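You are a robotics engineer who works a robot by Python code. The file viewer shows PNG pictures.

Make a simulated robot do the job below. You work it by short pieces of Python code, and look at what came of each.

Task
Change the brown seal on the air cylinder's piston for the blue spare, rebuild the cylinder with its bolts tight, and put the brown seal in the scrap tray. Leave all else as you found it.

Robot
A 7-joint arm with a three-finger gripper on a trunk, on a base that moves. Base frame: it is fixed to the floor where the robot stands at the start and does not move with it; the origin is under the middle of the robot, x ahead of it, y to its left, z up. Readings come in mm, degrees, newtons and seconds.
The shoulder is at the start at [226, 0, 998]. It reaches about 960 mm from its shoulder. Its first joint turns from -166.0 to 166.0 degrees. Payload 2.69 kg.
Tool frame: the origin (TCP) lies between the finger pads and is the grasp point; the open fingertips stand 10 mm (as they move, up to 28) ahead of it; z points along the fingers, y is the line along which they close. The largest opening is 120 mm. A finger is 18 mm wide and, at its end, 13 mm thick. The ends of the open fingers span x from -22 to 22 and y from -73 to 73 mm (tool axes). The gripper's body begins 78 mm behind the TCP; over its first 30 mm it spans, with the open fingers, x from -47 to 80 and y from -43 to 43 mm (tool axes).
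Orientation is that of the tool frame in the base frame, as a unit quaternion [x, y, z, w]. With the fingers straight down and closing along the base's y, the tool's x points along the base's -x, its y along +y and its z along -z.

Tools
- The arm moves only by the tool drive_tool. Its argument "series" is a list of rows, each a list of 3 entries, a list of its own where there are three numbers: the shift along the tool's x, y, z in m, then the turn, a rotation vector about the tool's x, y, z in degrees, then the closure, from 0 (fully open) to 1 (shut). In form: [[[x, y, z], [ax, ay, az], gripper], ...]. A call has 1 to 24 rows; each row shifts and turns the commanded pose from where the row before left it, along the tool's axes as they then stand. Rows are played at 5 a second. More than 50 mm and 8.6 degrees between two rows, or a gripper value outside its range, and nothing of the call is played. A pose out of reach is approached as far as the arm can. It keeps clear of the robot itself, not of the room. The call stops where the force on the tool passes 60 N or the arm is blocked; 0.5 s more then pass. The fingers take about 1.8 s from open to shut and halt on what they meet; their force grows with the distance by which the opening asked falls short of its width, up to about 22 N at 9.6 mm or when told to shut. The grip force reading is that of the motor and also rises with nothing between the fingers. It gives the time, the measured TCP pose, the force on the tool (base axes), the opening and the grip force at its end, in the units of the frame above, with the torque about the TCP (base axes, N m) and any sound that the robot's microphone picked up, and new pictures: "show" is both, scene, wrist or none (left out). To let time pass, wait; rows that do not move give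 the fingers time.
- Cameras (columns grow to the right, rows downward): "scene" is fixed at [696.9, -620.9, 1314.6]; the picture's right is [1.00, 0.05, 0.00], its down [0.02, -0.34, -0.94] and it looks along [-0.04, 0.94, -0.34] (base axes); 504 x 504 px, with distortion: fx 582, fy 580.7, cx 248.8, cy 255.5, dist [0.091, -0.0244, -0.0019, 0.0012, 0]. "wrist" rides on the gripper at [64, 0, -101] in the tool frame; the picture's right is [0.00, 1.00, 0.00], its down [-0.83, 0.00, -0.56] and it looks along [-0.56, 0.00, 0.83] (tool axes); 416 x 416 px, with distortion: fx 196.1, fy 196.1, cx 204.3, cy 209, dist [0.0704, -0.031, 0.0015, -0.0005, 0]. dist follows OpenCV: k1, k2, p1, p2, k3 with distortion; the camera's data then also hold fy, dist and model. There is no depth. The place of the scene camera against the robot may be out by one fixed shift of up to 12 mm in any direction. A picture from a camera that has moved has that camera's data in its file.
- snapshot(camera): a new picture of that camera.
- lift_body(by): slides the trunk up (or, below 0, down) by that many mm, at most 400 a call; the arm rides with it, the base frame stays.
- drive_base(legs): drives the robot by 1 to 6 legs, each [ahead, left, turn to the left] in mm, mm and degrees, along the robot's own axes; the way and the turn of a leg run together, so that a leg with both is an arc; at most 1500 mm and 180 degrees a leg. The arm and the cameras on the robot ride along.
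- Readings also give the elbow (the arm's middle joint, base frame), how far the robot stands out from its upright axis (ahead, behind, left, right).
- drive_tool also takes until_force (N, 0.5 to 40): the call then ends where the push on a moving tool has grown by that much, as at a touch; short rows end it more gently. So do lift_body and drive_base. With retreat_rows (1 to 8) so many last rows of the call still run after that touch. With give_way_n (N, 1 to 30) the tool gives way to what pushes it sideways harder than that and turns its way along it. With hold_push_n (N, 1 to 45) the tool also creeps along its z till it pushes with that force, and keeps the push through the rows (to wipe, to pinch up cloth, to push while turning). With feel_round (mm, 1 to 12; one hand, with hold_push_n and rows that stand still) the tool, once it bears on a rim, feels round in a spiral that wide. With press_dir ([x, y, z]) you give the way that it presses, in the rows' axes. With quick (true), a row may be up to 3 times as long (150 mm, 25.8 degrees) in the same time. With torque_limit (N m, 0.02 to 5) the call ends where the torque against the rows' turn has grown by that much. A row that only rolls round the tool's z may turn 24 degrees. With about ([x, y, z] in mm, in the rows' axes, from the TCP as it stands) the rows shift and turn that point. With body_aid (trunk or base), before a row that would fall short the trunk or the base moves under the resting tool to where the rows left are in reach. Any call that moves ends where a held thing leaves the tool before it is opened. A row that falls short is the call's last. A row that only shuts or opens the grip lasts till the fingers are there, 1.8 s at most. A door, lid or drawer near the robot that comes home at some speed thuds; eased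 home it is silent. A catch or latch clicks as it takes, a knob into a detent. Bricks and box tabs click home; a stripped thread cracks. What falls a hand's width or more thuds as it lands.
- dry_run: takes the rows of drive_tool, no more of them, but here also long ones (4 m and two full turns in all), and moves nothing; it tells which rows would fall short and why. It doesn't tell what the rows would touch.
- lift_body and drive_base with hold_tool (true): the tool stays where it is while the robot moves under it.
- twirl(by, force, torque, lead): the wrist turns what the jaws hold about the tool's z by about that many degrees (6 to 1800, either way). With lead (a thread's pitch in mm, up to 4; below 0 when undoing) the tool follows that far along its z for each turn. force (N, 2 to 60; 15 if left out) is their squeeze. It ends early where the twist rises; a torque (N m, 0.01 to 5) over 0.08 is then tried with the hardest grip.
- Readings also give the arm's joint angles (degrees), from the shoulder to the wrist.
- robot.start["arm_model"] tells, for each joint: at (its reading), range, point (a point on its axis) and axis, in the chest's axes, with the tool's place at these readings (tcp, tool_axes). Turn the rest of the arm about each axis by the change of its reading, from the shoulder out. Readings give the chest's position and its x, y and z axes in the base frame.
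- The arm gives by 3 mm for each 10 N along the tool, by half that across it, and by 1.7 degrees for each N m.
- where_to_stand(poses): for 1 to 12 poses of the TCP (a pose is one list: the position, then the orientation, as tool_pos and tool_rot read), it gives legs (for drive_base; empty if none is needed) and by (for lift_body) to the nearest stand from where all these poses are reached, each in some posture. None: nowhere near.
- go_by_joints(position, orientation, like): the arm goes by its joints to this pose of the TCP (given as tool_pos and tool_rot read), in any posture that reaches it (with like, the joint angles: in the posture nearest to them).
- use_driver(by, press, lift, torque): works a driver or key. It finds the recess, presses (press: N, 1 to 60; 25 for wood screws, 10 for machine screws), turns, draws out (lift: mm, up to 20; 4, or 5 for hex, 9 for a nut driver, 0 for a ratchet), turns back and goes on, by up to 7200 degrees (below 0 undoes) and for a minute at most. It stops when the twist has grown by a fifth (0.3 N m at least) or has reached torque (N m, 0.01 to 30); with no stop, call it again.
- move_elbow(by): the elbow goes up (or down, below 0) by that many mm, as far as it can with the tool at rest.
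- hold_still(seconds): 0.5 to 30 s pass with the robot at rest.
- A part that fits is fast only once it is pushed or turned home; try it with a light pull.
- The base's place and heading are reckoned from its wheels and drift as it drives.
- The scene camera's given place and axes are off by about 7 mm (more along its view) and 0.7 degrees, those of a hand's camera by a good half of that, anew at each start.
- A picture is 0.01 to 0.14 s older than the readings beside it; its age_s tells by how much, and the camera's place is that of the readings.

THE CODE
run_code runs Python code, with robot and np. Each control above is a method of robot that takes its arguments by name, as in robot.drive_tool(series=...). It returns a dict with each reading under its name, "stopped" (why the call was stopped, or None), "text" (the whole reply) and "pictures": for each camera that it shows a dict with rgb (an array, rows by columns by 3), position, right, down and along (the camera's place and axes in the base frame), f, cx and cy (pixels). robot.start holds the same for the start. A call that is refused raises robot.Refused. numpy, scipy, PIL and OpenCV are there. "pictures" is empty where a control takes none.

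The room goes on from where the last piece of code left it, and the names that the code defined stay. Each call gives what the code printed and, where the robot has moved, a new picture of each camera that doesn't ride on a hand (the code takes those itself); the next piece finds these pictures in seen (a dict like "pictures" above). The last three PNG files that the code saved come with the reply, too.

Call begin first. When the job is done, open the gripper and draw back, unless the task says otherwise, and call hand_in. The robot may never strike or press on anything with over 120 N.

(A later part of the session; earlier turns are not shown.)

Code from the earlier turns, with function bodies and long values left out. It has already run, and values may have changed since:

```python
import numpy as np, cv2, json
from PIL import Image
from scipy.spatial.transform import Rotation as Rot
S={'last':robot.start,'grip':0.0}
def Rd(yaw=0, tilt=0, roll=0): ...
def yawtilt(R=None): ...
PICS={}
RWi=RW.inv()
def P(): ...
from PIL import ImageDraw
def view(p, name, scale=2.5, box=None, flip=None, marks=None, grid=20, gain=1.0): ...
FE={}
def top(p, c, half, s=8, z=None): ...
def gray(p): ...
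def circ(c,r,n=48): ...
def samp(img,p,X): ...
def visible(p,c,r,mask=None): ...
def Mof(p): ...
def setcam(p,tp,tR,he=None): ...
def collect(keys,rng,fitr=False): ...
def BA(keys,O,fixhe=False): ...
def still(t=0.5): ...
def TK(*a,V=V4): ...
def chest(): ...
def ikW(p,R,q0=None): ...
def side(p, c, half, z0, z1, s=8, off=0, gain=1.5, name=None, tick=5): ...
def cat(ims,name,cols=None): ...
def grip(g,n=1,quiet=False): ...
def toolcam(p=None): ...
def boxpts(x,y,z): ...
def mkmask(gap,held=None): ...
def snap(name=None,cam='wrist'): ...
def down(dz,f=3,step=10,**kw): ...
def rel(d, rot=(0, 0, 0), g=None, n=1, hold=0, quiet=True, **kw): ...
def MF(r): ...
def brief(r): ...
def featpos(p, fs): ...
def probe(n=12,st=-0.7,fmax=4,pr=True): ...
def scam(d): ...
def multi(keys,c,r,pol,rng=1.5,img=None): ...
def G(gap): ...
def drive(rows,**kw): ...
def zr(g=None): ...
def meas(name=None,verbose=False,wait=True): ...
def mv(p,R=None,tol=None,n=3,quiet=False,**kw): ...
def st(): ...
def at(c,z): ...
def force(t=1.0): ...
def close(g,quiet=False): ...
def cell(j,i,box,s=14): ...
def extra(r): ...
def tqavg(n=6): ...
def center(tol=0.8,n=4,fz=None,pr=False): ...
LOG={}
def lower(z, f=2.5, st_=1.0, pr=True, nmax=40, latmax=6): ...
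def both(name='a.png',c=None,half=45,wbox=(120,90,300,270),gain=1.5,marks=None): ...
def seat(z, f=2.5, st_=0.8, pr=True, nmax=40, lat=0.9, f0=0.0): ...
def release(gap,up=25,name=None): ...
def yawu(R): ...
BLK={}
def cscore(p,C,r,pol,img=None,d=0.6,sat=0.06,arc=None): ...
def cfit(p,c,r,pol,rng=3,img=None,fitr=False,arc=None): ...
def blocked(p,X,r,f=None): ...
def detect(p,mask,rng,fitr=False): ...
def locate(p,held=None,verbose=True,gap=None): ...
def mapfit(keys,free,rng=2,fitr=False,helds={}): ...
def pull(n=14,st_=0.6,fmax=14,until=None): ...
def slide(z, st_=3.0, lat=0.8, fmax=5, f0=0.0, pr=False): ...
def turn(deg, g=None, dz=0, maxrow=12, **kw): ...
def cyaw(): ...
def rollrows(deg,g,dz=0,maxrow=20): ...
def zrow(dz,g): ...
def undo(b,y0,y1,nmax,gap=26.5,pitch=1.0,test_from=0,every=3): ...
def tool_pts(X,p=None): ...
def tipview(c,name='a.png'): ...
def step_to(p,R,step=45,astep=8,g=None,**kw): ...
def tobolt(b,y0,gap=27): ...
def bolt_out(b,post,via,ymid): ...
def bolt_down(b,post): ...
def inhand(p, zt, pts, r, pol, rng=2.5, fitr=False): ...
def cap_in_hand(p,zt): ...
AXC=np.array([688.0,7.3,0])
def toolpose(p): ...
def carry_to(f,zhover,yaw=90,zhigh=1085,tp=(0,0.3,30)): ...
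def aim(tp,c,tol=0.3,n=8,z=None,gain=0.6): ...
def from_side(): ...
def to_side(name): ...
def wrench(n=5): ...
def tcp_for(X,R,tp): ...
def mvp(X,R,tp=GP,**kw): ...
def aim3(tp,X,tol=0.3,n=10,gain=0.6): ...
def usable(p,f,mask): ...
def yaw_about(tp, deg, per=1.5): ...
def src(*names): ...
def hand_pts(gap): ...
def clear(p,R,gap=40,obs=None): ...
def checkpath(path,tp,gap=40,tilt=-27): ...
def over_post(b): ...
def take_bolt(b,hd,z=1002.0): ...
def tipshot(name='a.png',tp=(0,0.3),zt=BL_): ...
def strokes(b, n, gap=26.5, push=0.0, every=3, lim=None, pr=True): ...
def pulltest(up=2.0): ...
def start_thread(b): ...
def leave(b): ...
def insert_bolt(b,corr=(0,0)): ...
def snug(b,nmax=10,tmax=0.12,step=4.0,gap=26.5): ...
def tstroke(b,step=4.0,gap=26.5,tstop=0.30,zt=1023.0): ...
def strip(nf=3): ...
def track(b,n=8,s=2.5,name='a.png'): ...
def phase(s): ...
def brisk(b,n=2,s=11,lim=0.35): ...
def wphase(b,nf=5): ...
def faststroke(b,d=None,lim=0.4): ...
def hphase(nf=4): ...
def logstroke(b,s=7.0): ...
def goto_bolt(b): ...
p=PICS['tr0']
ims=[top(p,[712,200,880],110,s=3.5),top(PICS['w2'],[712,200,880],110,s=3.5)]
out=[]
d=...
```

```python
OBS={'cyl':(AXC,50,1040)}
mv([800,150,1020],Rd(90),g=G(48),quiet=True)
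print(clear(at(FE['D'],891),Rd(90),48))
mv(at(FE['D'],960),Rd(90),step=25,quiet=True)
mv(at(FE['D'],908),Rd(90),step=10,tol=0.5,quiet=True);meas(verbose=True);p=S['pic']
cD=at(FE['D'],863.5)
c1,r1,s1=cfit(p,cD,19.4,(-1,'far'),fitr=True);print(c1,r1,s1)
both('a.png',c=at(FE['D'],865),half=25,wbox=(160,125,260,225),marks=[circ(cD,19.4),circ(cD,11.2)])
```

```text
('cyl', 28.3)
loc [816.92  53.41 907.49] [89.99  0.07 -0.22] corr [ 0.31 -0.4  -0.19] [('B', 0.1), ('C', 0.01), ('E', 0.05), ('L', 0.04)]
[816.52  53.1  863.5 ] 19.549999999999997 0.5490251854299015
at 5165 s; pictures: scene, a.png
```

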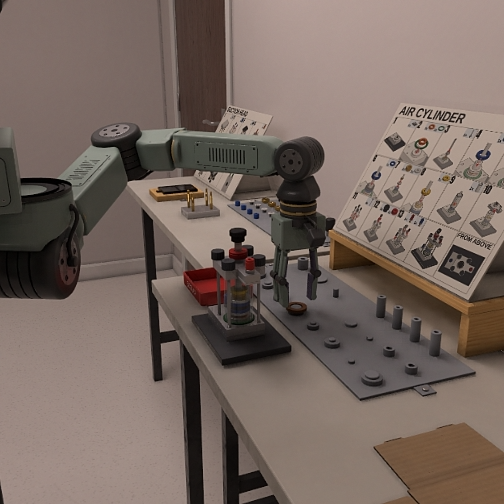

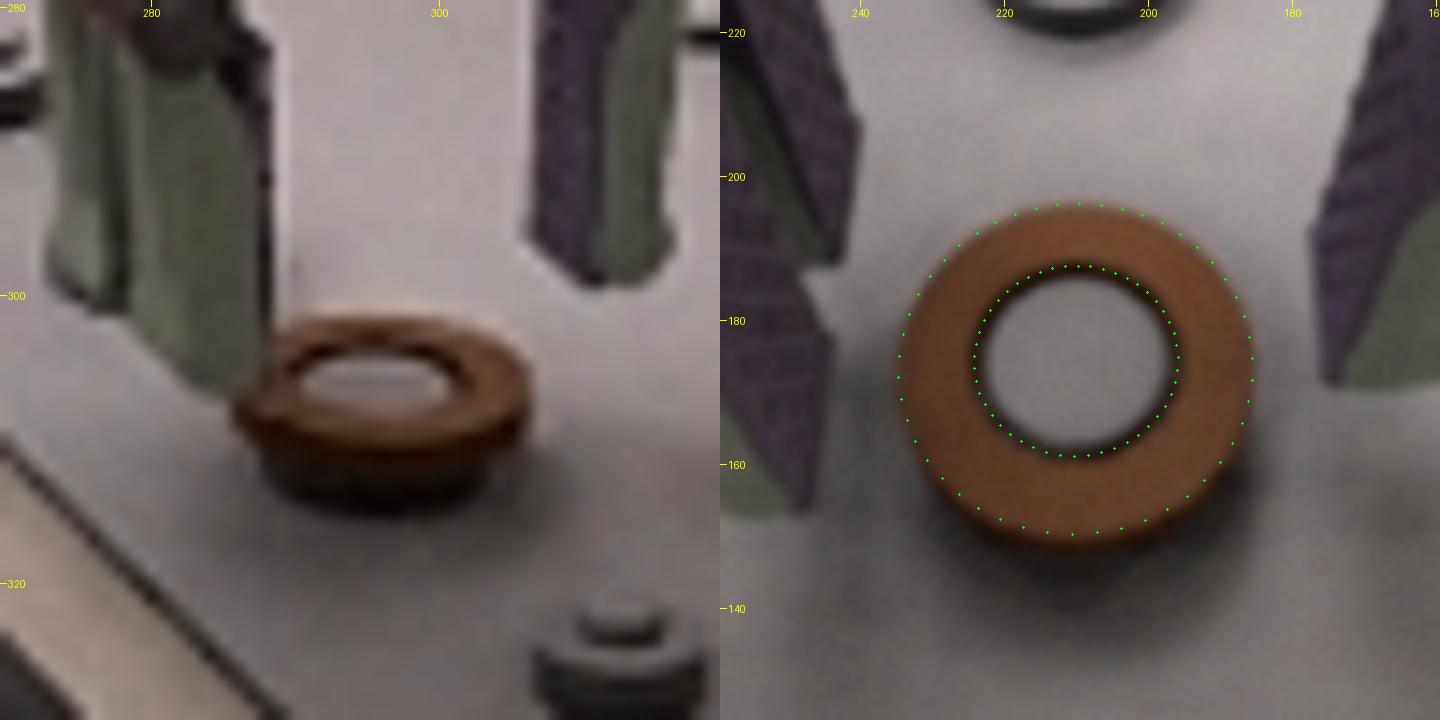

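```python
tg=np.array([816.8,53.1,0])
mv(at(tg,898),Rd(90),step=4,until_force=2,tol=0.5,quiet=True)
lower(891.4,f=0.9,st_=1.5,pr=False,latmax=1.5)
r=close(G(36));r=close(G(31.5));S['held']=(21,22,36)
r=rel([0,0,2],hold=3);print(MF(r),r['finger_gap'])
r=rel([0,0,10],n=4,hold=3);print(MF(r),r['finger_gap'],extra(r));meas()
assert 37<r['finger_gap']<40
pts=[[816,53,935],[812,205,945],[714,215,945],[714,215,900]]
print([clear(np.array(a)*(1-t)+np.array(b)*t,Rd(90),40) for a,b in zip(pts,pts[1:]) for t in (0,.5,1)])
for X in pts[:3]: mv(X,Rd(90),step=12,quiet=True)
mv(pts[3],Rd(90),step=6,until_force=2,tol=1,quiet=True)
both('b.png',c=np.array([714,215,875.]),half=45,wbox=(110,70,310,270))
lower(889,f=0.9,st_=2,pr=False,latmax=1.5)
lower(878,f=0.9,st_=0.7,pr=True,latmax=1.5)
```

```text
t 5174.7 E [816.64  53.44 892.14] [90.03 -0.19  0.51] F [ 0.2  0.2 -0.3] T [0.02 0.   0.01] gap 48.0 gf 0.1 elb [ 556.  303. 1127.] j7 41.0 j6 89.3
t 5176.2 P [815.5  54.4 890.6] ypr [90.  -0.2  0.5] F [0.  0.1 0.1] T [-0.02 -0.01 -0.03] gap 37.9 gf 4.3 elb [ 556.  303. 1127.] j [-64, 104, 85, 113, 75, 89, 41]  
t 5177.7 P [816.   54.8 890.4] ypr [90.  -0.2  0.5] F [0. 0. 0.] T [ 0.01 -0.03  0.  ] gap 37.9 gf 12.3 elb [ 556.  303. 1127.] j [-64, 104, 85, 113, 75, 89, 41]  
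[ 0.12  0.05 -0.11] 37.9
[-0.01  0.17  0.19] 37.9 []
[('cyl', 28.2), ('cyl', 33.3), ('cyl', 81.7), ('cyl', 81.7), ('cyl', 66.7), ('cyl', 68.9), ('cyl', 68.9), ('cyl', 67.7), ('cyl', 67.7)]
t 5198.9 E [713.36 215.25 888.87] [89.88  0.02  0.12] F [-0.3  0.2  0.1] T [0.01 0.01 0.01] gap 37.9 gf 12.1 elb [ 382.  361. 1099.] j7 61.4 j6 92.5
   cmd z 888.2 [712.59 215.61 887.8 ] [ 0.07  0.48 -0.35] [-0.02  0.02 -0.01] 
   cmd z 887.5 [712.34 216.04 885.9 ] [ 0.03  0.27 -0.05] [ 0.01 -0.01  0.  ] 
   cmd z 886.8 [712.34 216.04 885.9 ] [-0.05 -0.22 -0.07] [-0.02 -0.01  0.02] 
   cmd z 886.1 [712.32 214.96 885.5 ] [-0.02  0.23 -0.23] [ 0.    0.   -0.02] 
   cmd z 885.4 [711.37 215.8  885.5 ] [-0.09 -0.4  -0.27] [ 0.01 -0.01 -0.01] 
   cmd z 884.7 [713.21 215.02 883.4 ] [ 0.17  0.24 -0.07] [ 0.04 -0.01  0.05] 
   cmd z 884.0 [711.03 216.27 884.1 ] [ 0.33 -0.01  0.03] [ 0.01 -0.   -0.04] 
   cmd z 883.3 [711.23 215.97 882.1 ] [-0.08  0.02 -0.08] [0.01 0.02 0.01] 
   cmd z 882.6 [711.   215.96 881.2 ] [-0.12  0.35  1.26] [-0.   -0.01  0.04] 
t 5207.5 E [713.22 214.7  882.73] [89.87 -0.07  0.05] F [0.4 0.3 1.6] T [-0.05 -0.05  0.  ] gap 37.9 gf 12.3 elb [ 379.  359. 1096.] j7 61.2 j6 92.1
at 5208 s; pictures: scene, b.png
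```

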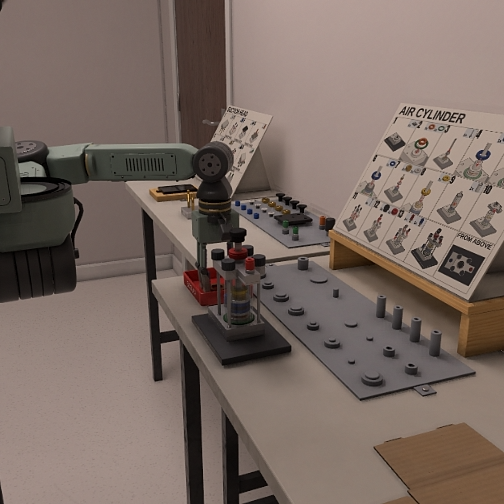

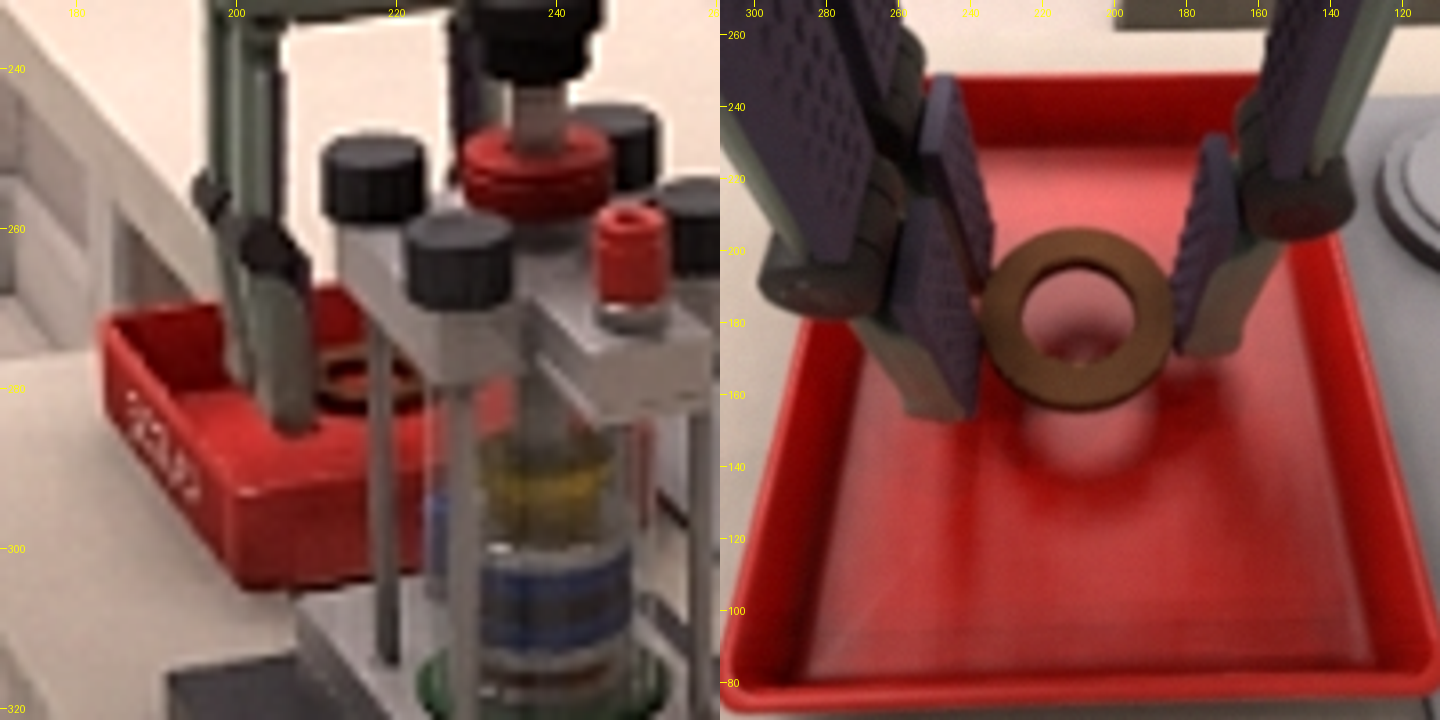

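```python
rel([0,0,0.4]);LOG['brown']={}
S['grip']=G(46);drive([zr()]);drive([zr()]*2);S['held']=None;meas()
mv(S['E'][0]+[0,0,45],step=8,until_force=3,quiet=True)
mv([714,205,1020],Rd(90),g=0,step=20,quiet=True);meas('tr1')
cat([view(PICS['tr0'],None,4,(130,50,290,230),gain=1.3),view(PICS['tr1'],None,4,(130,50,290,230),gain=1.3)],'a.png')
for k in ('v1','v2','k0','k1','k2','w0'): print(k,np.round(PICS[k]['ep'],1) if 'ep' in PICS[k] else toolpose(PICS[k])[0],np.round(yawtilt(PICS[k].get('eR',toolpose(PICS[k])[1])),1))
print(RWi.apply(robot.start['tool_pos']),yawtilt(RWi*Rot.from_quat(robot.start['tool_rot'])))
```

```text
v1 [ 688.5 -101.5  924. ] [89.8  0.2 32.7]
v2 [688.5 -96.4 990.7] [89.8 -0.1 33.4]
k0 [ 714.9   -0.6 1100.1] [-179.9   -0.    -0.1]
k1 [ 701.3  -21.  1101.3] [90.1  0.1  0.2]
k2 [ 691.3    1.1 1099.4] [-0.  -0.2 -0.3]
w0 [ 668.9  -96.2 1149.4] [ 0.3 -0.   0. ]
[ 385.27 -361.26 1029.2 ] [np.float64(-23.000000000000004), np.float64(0.0), np.float64(0.0)]
at 5215 s; pictures: scene, a.png
```

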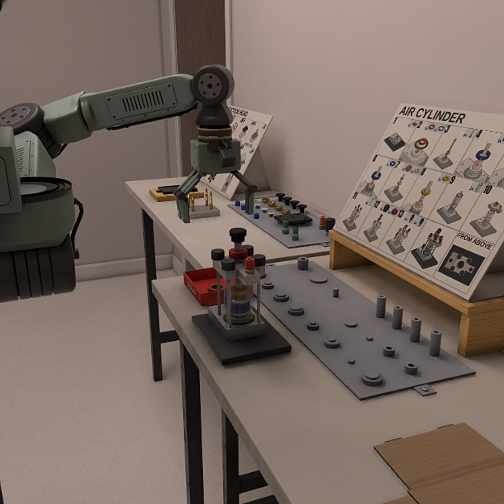

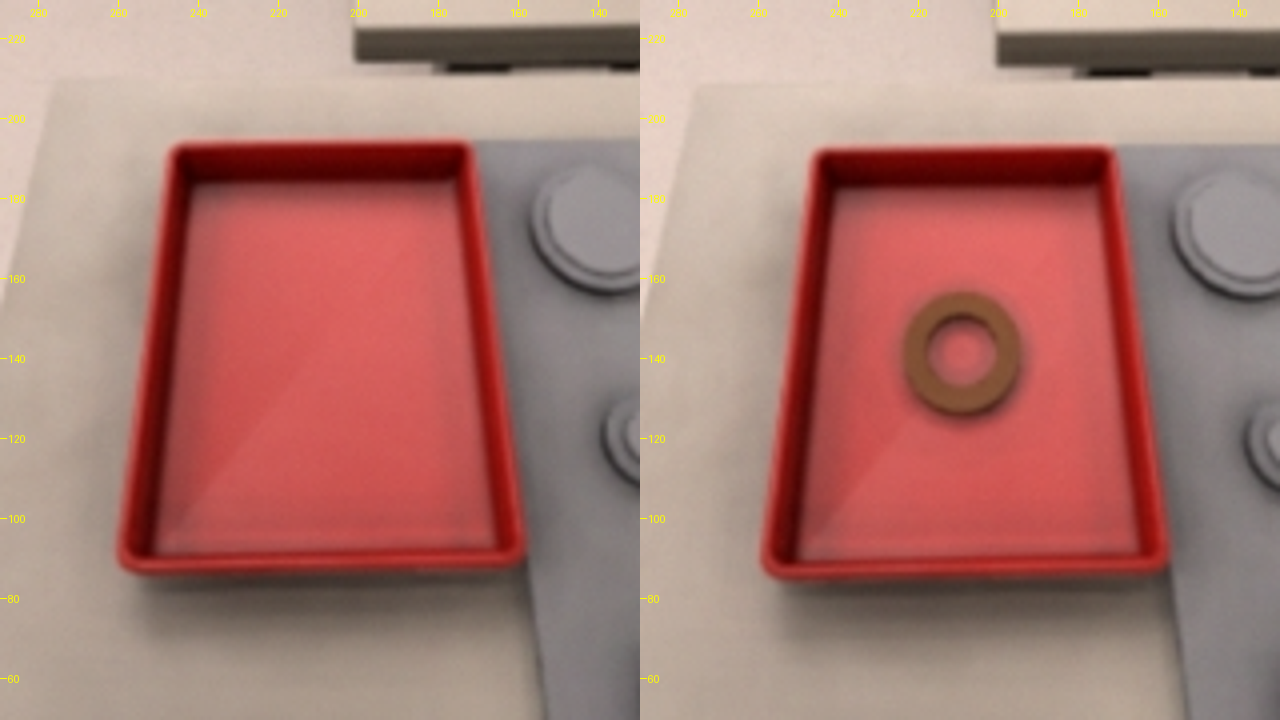

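```python
mv([740,190,1095],Rd(90),quiet=True)
mv([790,40,1098],Rd(90),quiet=True)
mv([720,-130,1095],Rd(90),quiet=True)
mv([695,-150,1030],Rd(90,-15),quiet=True)
mv([689,-140,990],Rd(90,-33),step=20,until_force=4,quiet=True)
mv([688.5,-96.4,990.7],Rd(90,-33.4),step=10,until_force=3,tol=0.8,quiet=True);meas('fv2',True)
mv([688.5,-110,960],Rd(90,-33),step=10,until_force=3,quiet=True)
mv([688.5,-101.5,924],Rd(90,-32.7),step=10,until_force=3,tol=0.8,quiet=True);meas('fv1',True)
cat([side(PICS[k],at(AXC,0),48,865,1050,s=5,gain=1.5,tick=10) for k in ('v1','fv1','v2','fv2')],'a.png')
```

```text
loc [688.11 -95.67 989.57] [90.11 -0.12 33.23] corr [ 0.44  0.03 -0.14] [('E', 0.27), ('F', 0.18), ('L', 0.03)]
loc [ 688.29 -101.39  924.56] [89.77  0.26 33.04] corr [ 0.23 -0.47 -0.21] [('F', 0.04)]
at 5237 s; pictures: scene, a.png
```

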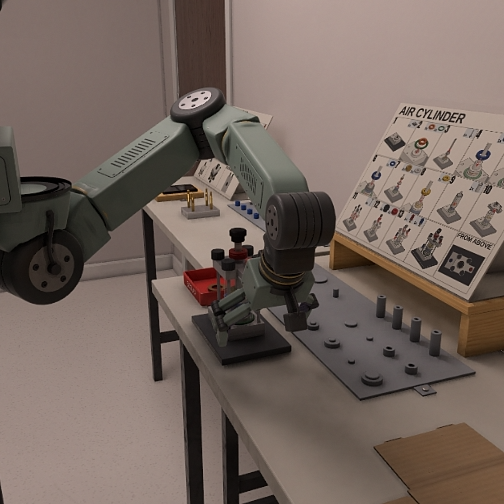

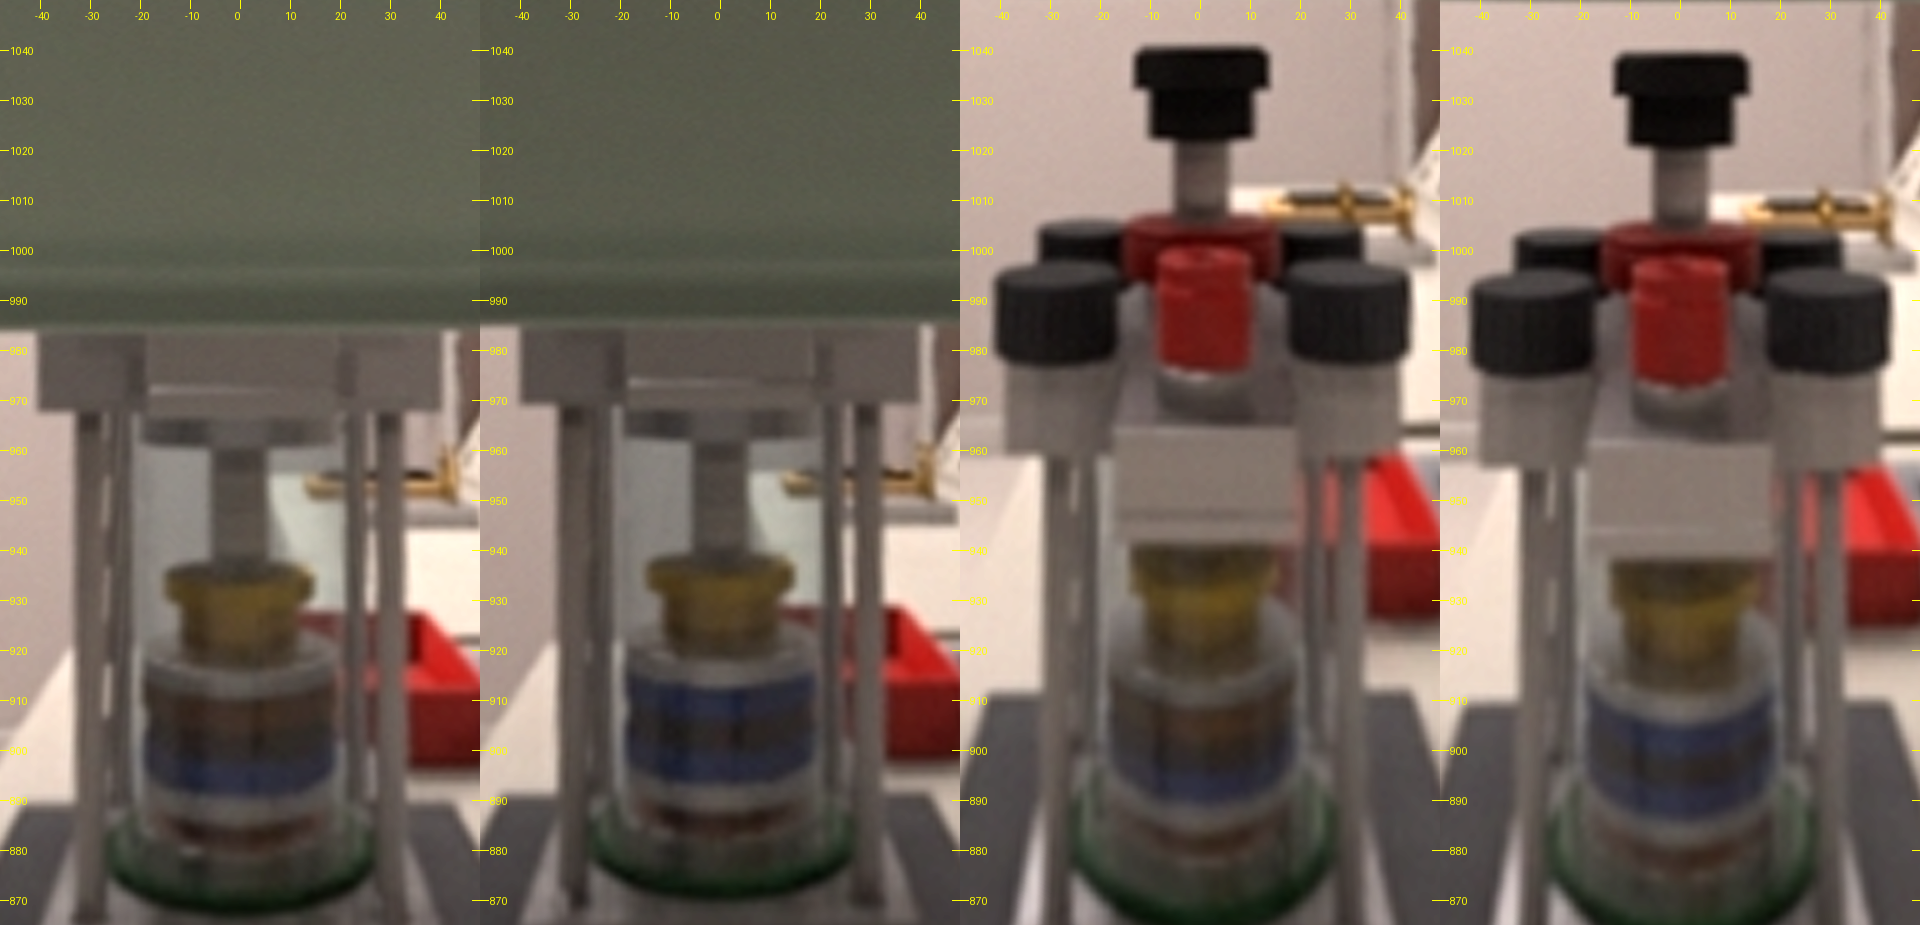

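```python
mv([688.5,-150,965],Rd(90,-33),step=15,until_force=4,quiet=True)
mv([690,-175,1040],Rd(90,-15),quiet=True)
mv([660,-200,1100],Rd(60),quiet=True)
mv([520,-300,1090],Rd(10),g=0,quiet=True)
mv([385.3,-361.3,1040],Rd(-23),g=0,quiet=False)
a=robot.start['pictures']['scene']['rgb'];b=snap(None,'scene')['rgb']
box=(110,150,504,504)
A=Image.fromarray(a).crop(box).resize((788,708),Image.BICUBIC);B=Image.fromarray(b).crop(box).resize((788,708),Image.BICUBIC)
cat([A,B],'a.png')
dd=np.abs(cv2.GaussianBlur(a.astype(np.float32),(0,0),0.8)-cv2.GaussianBlur(b.astype(np.float32),(0,0),0.8)*(a.mean()/b.mean())).max(2)
Image.fromarray(np.clip(dd*4,0,255).astype(np.uint8)).resize((1008,1008)).save('b.png')
```

```text
t 5248.7 E [ 387.46 -360.28 1041.98] [-23.02  -0.38  -0.2 ] F [-0.   0.1  0.4] T [0.02 0.02 0.01] gap 120.0 gf 0.1 elb [ 666. -142. 1187.] j7 55.9 j6 100.4
at 5249 s; pictures: scene, a.png, b.png
```

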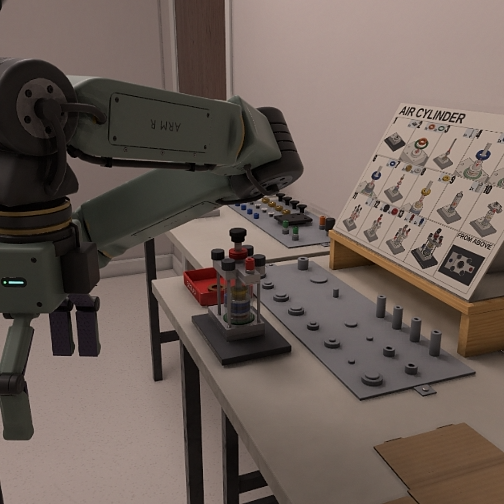

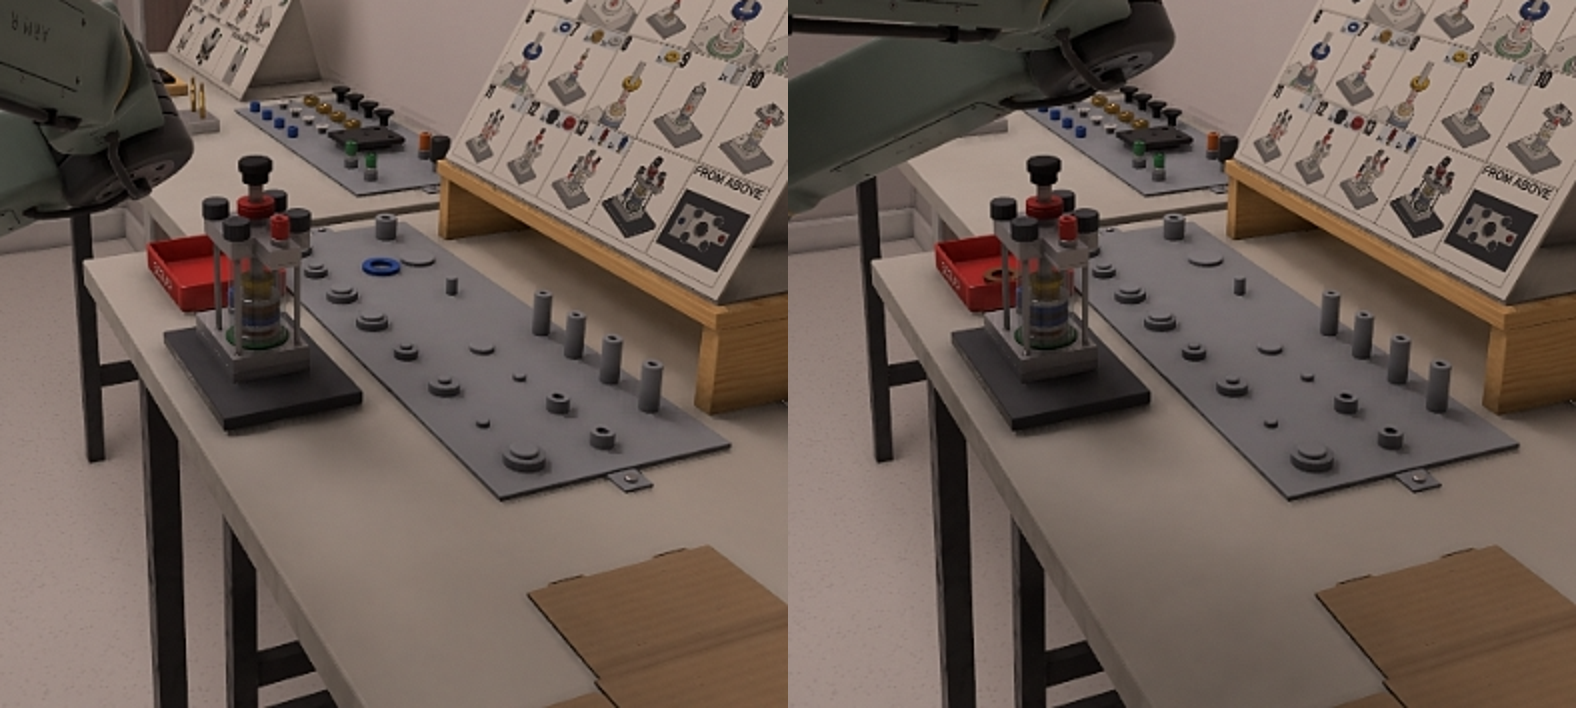

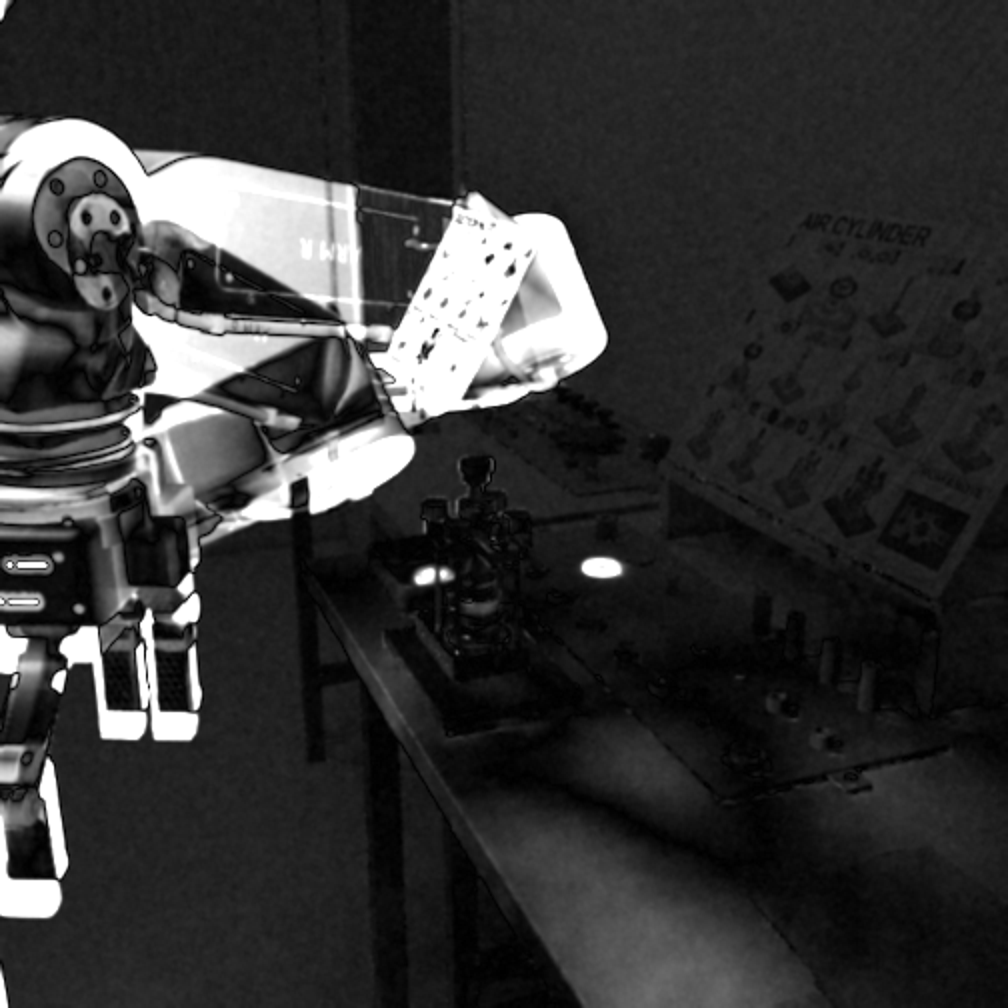

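Request:
hand_in()

```text
Handed in.
```

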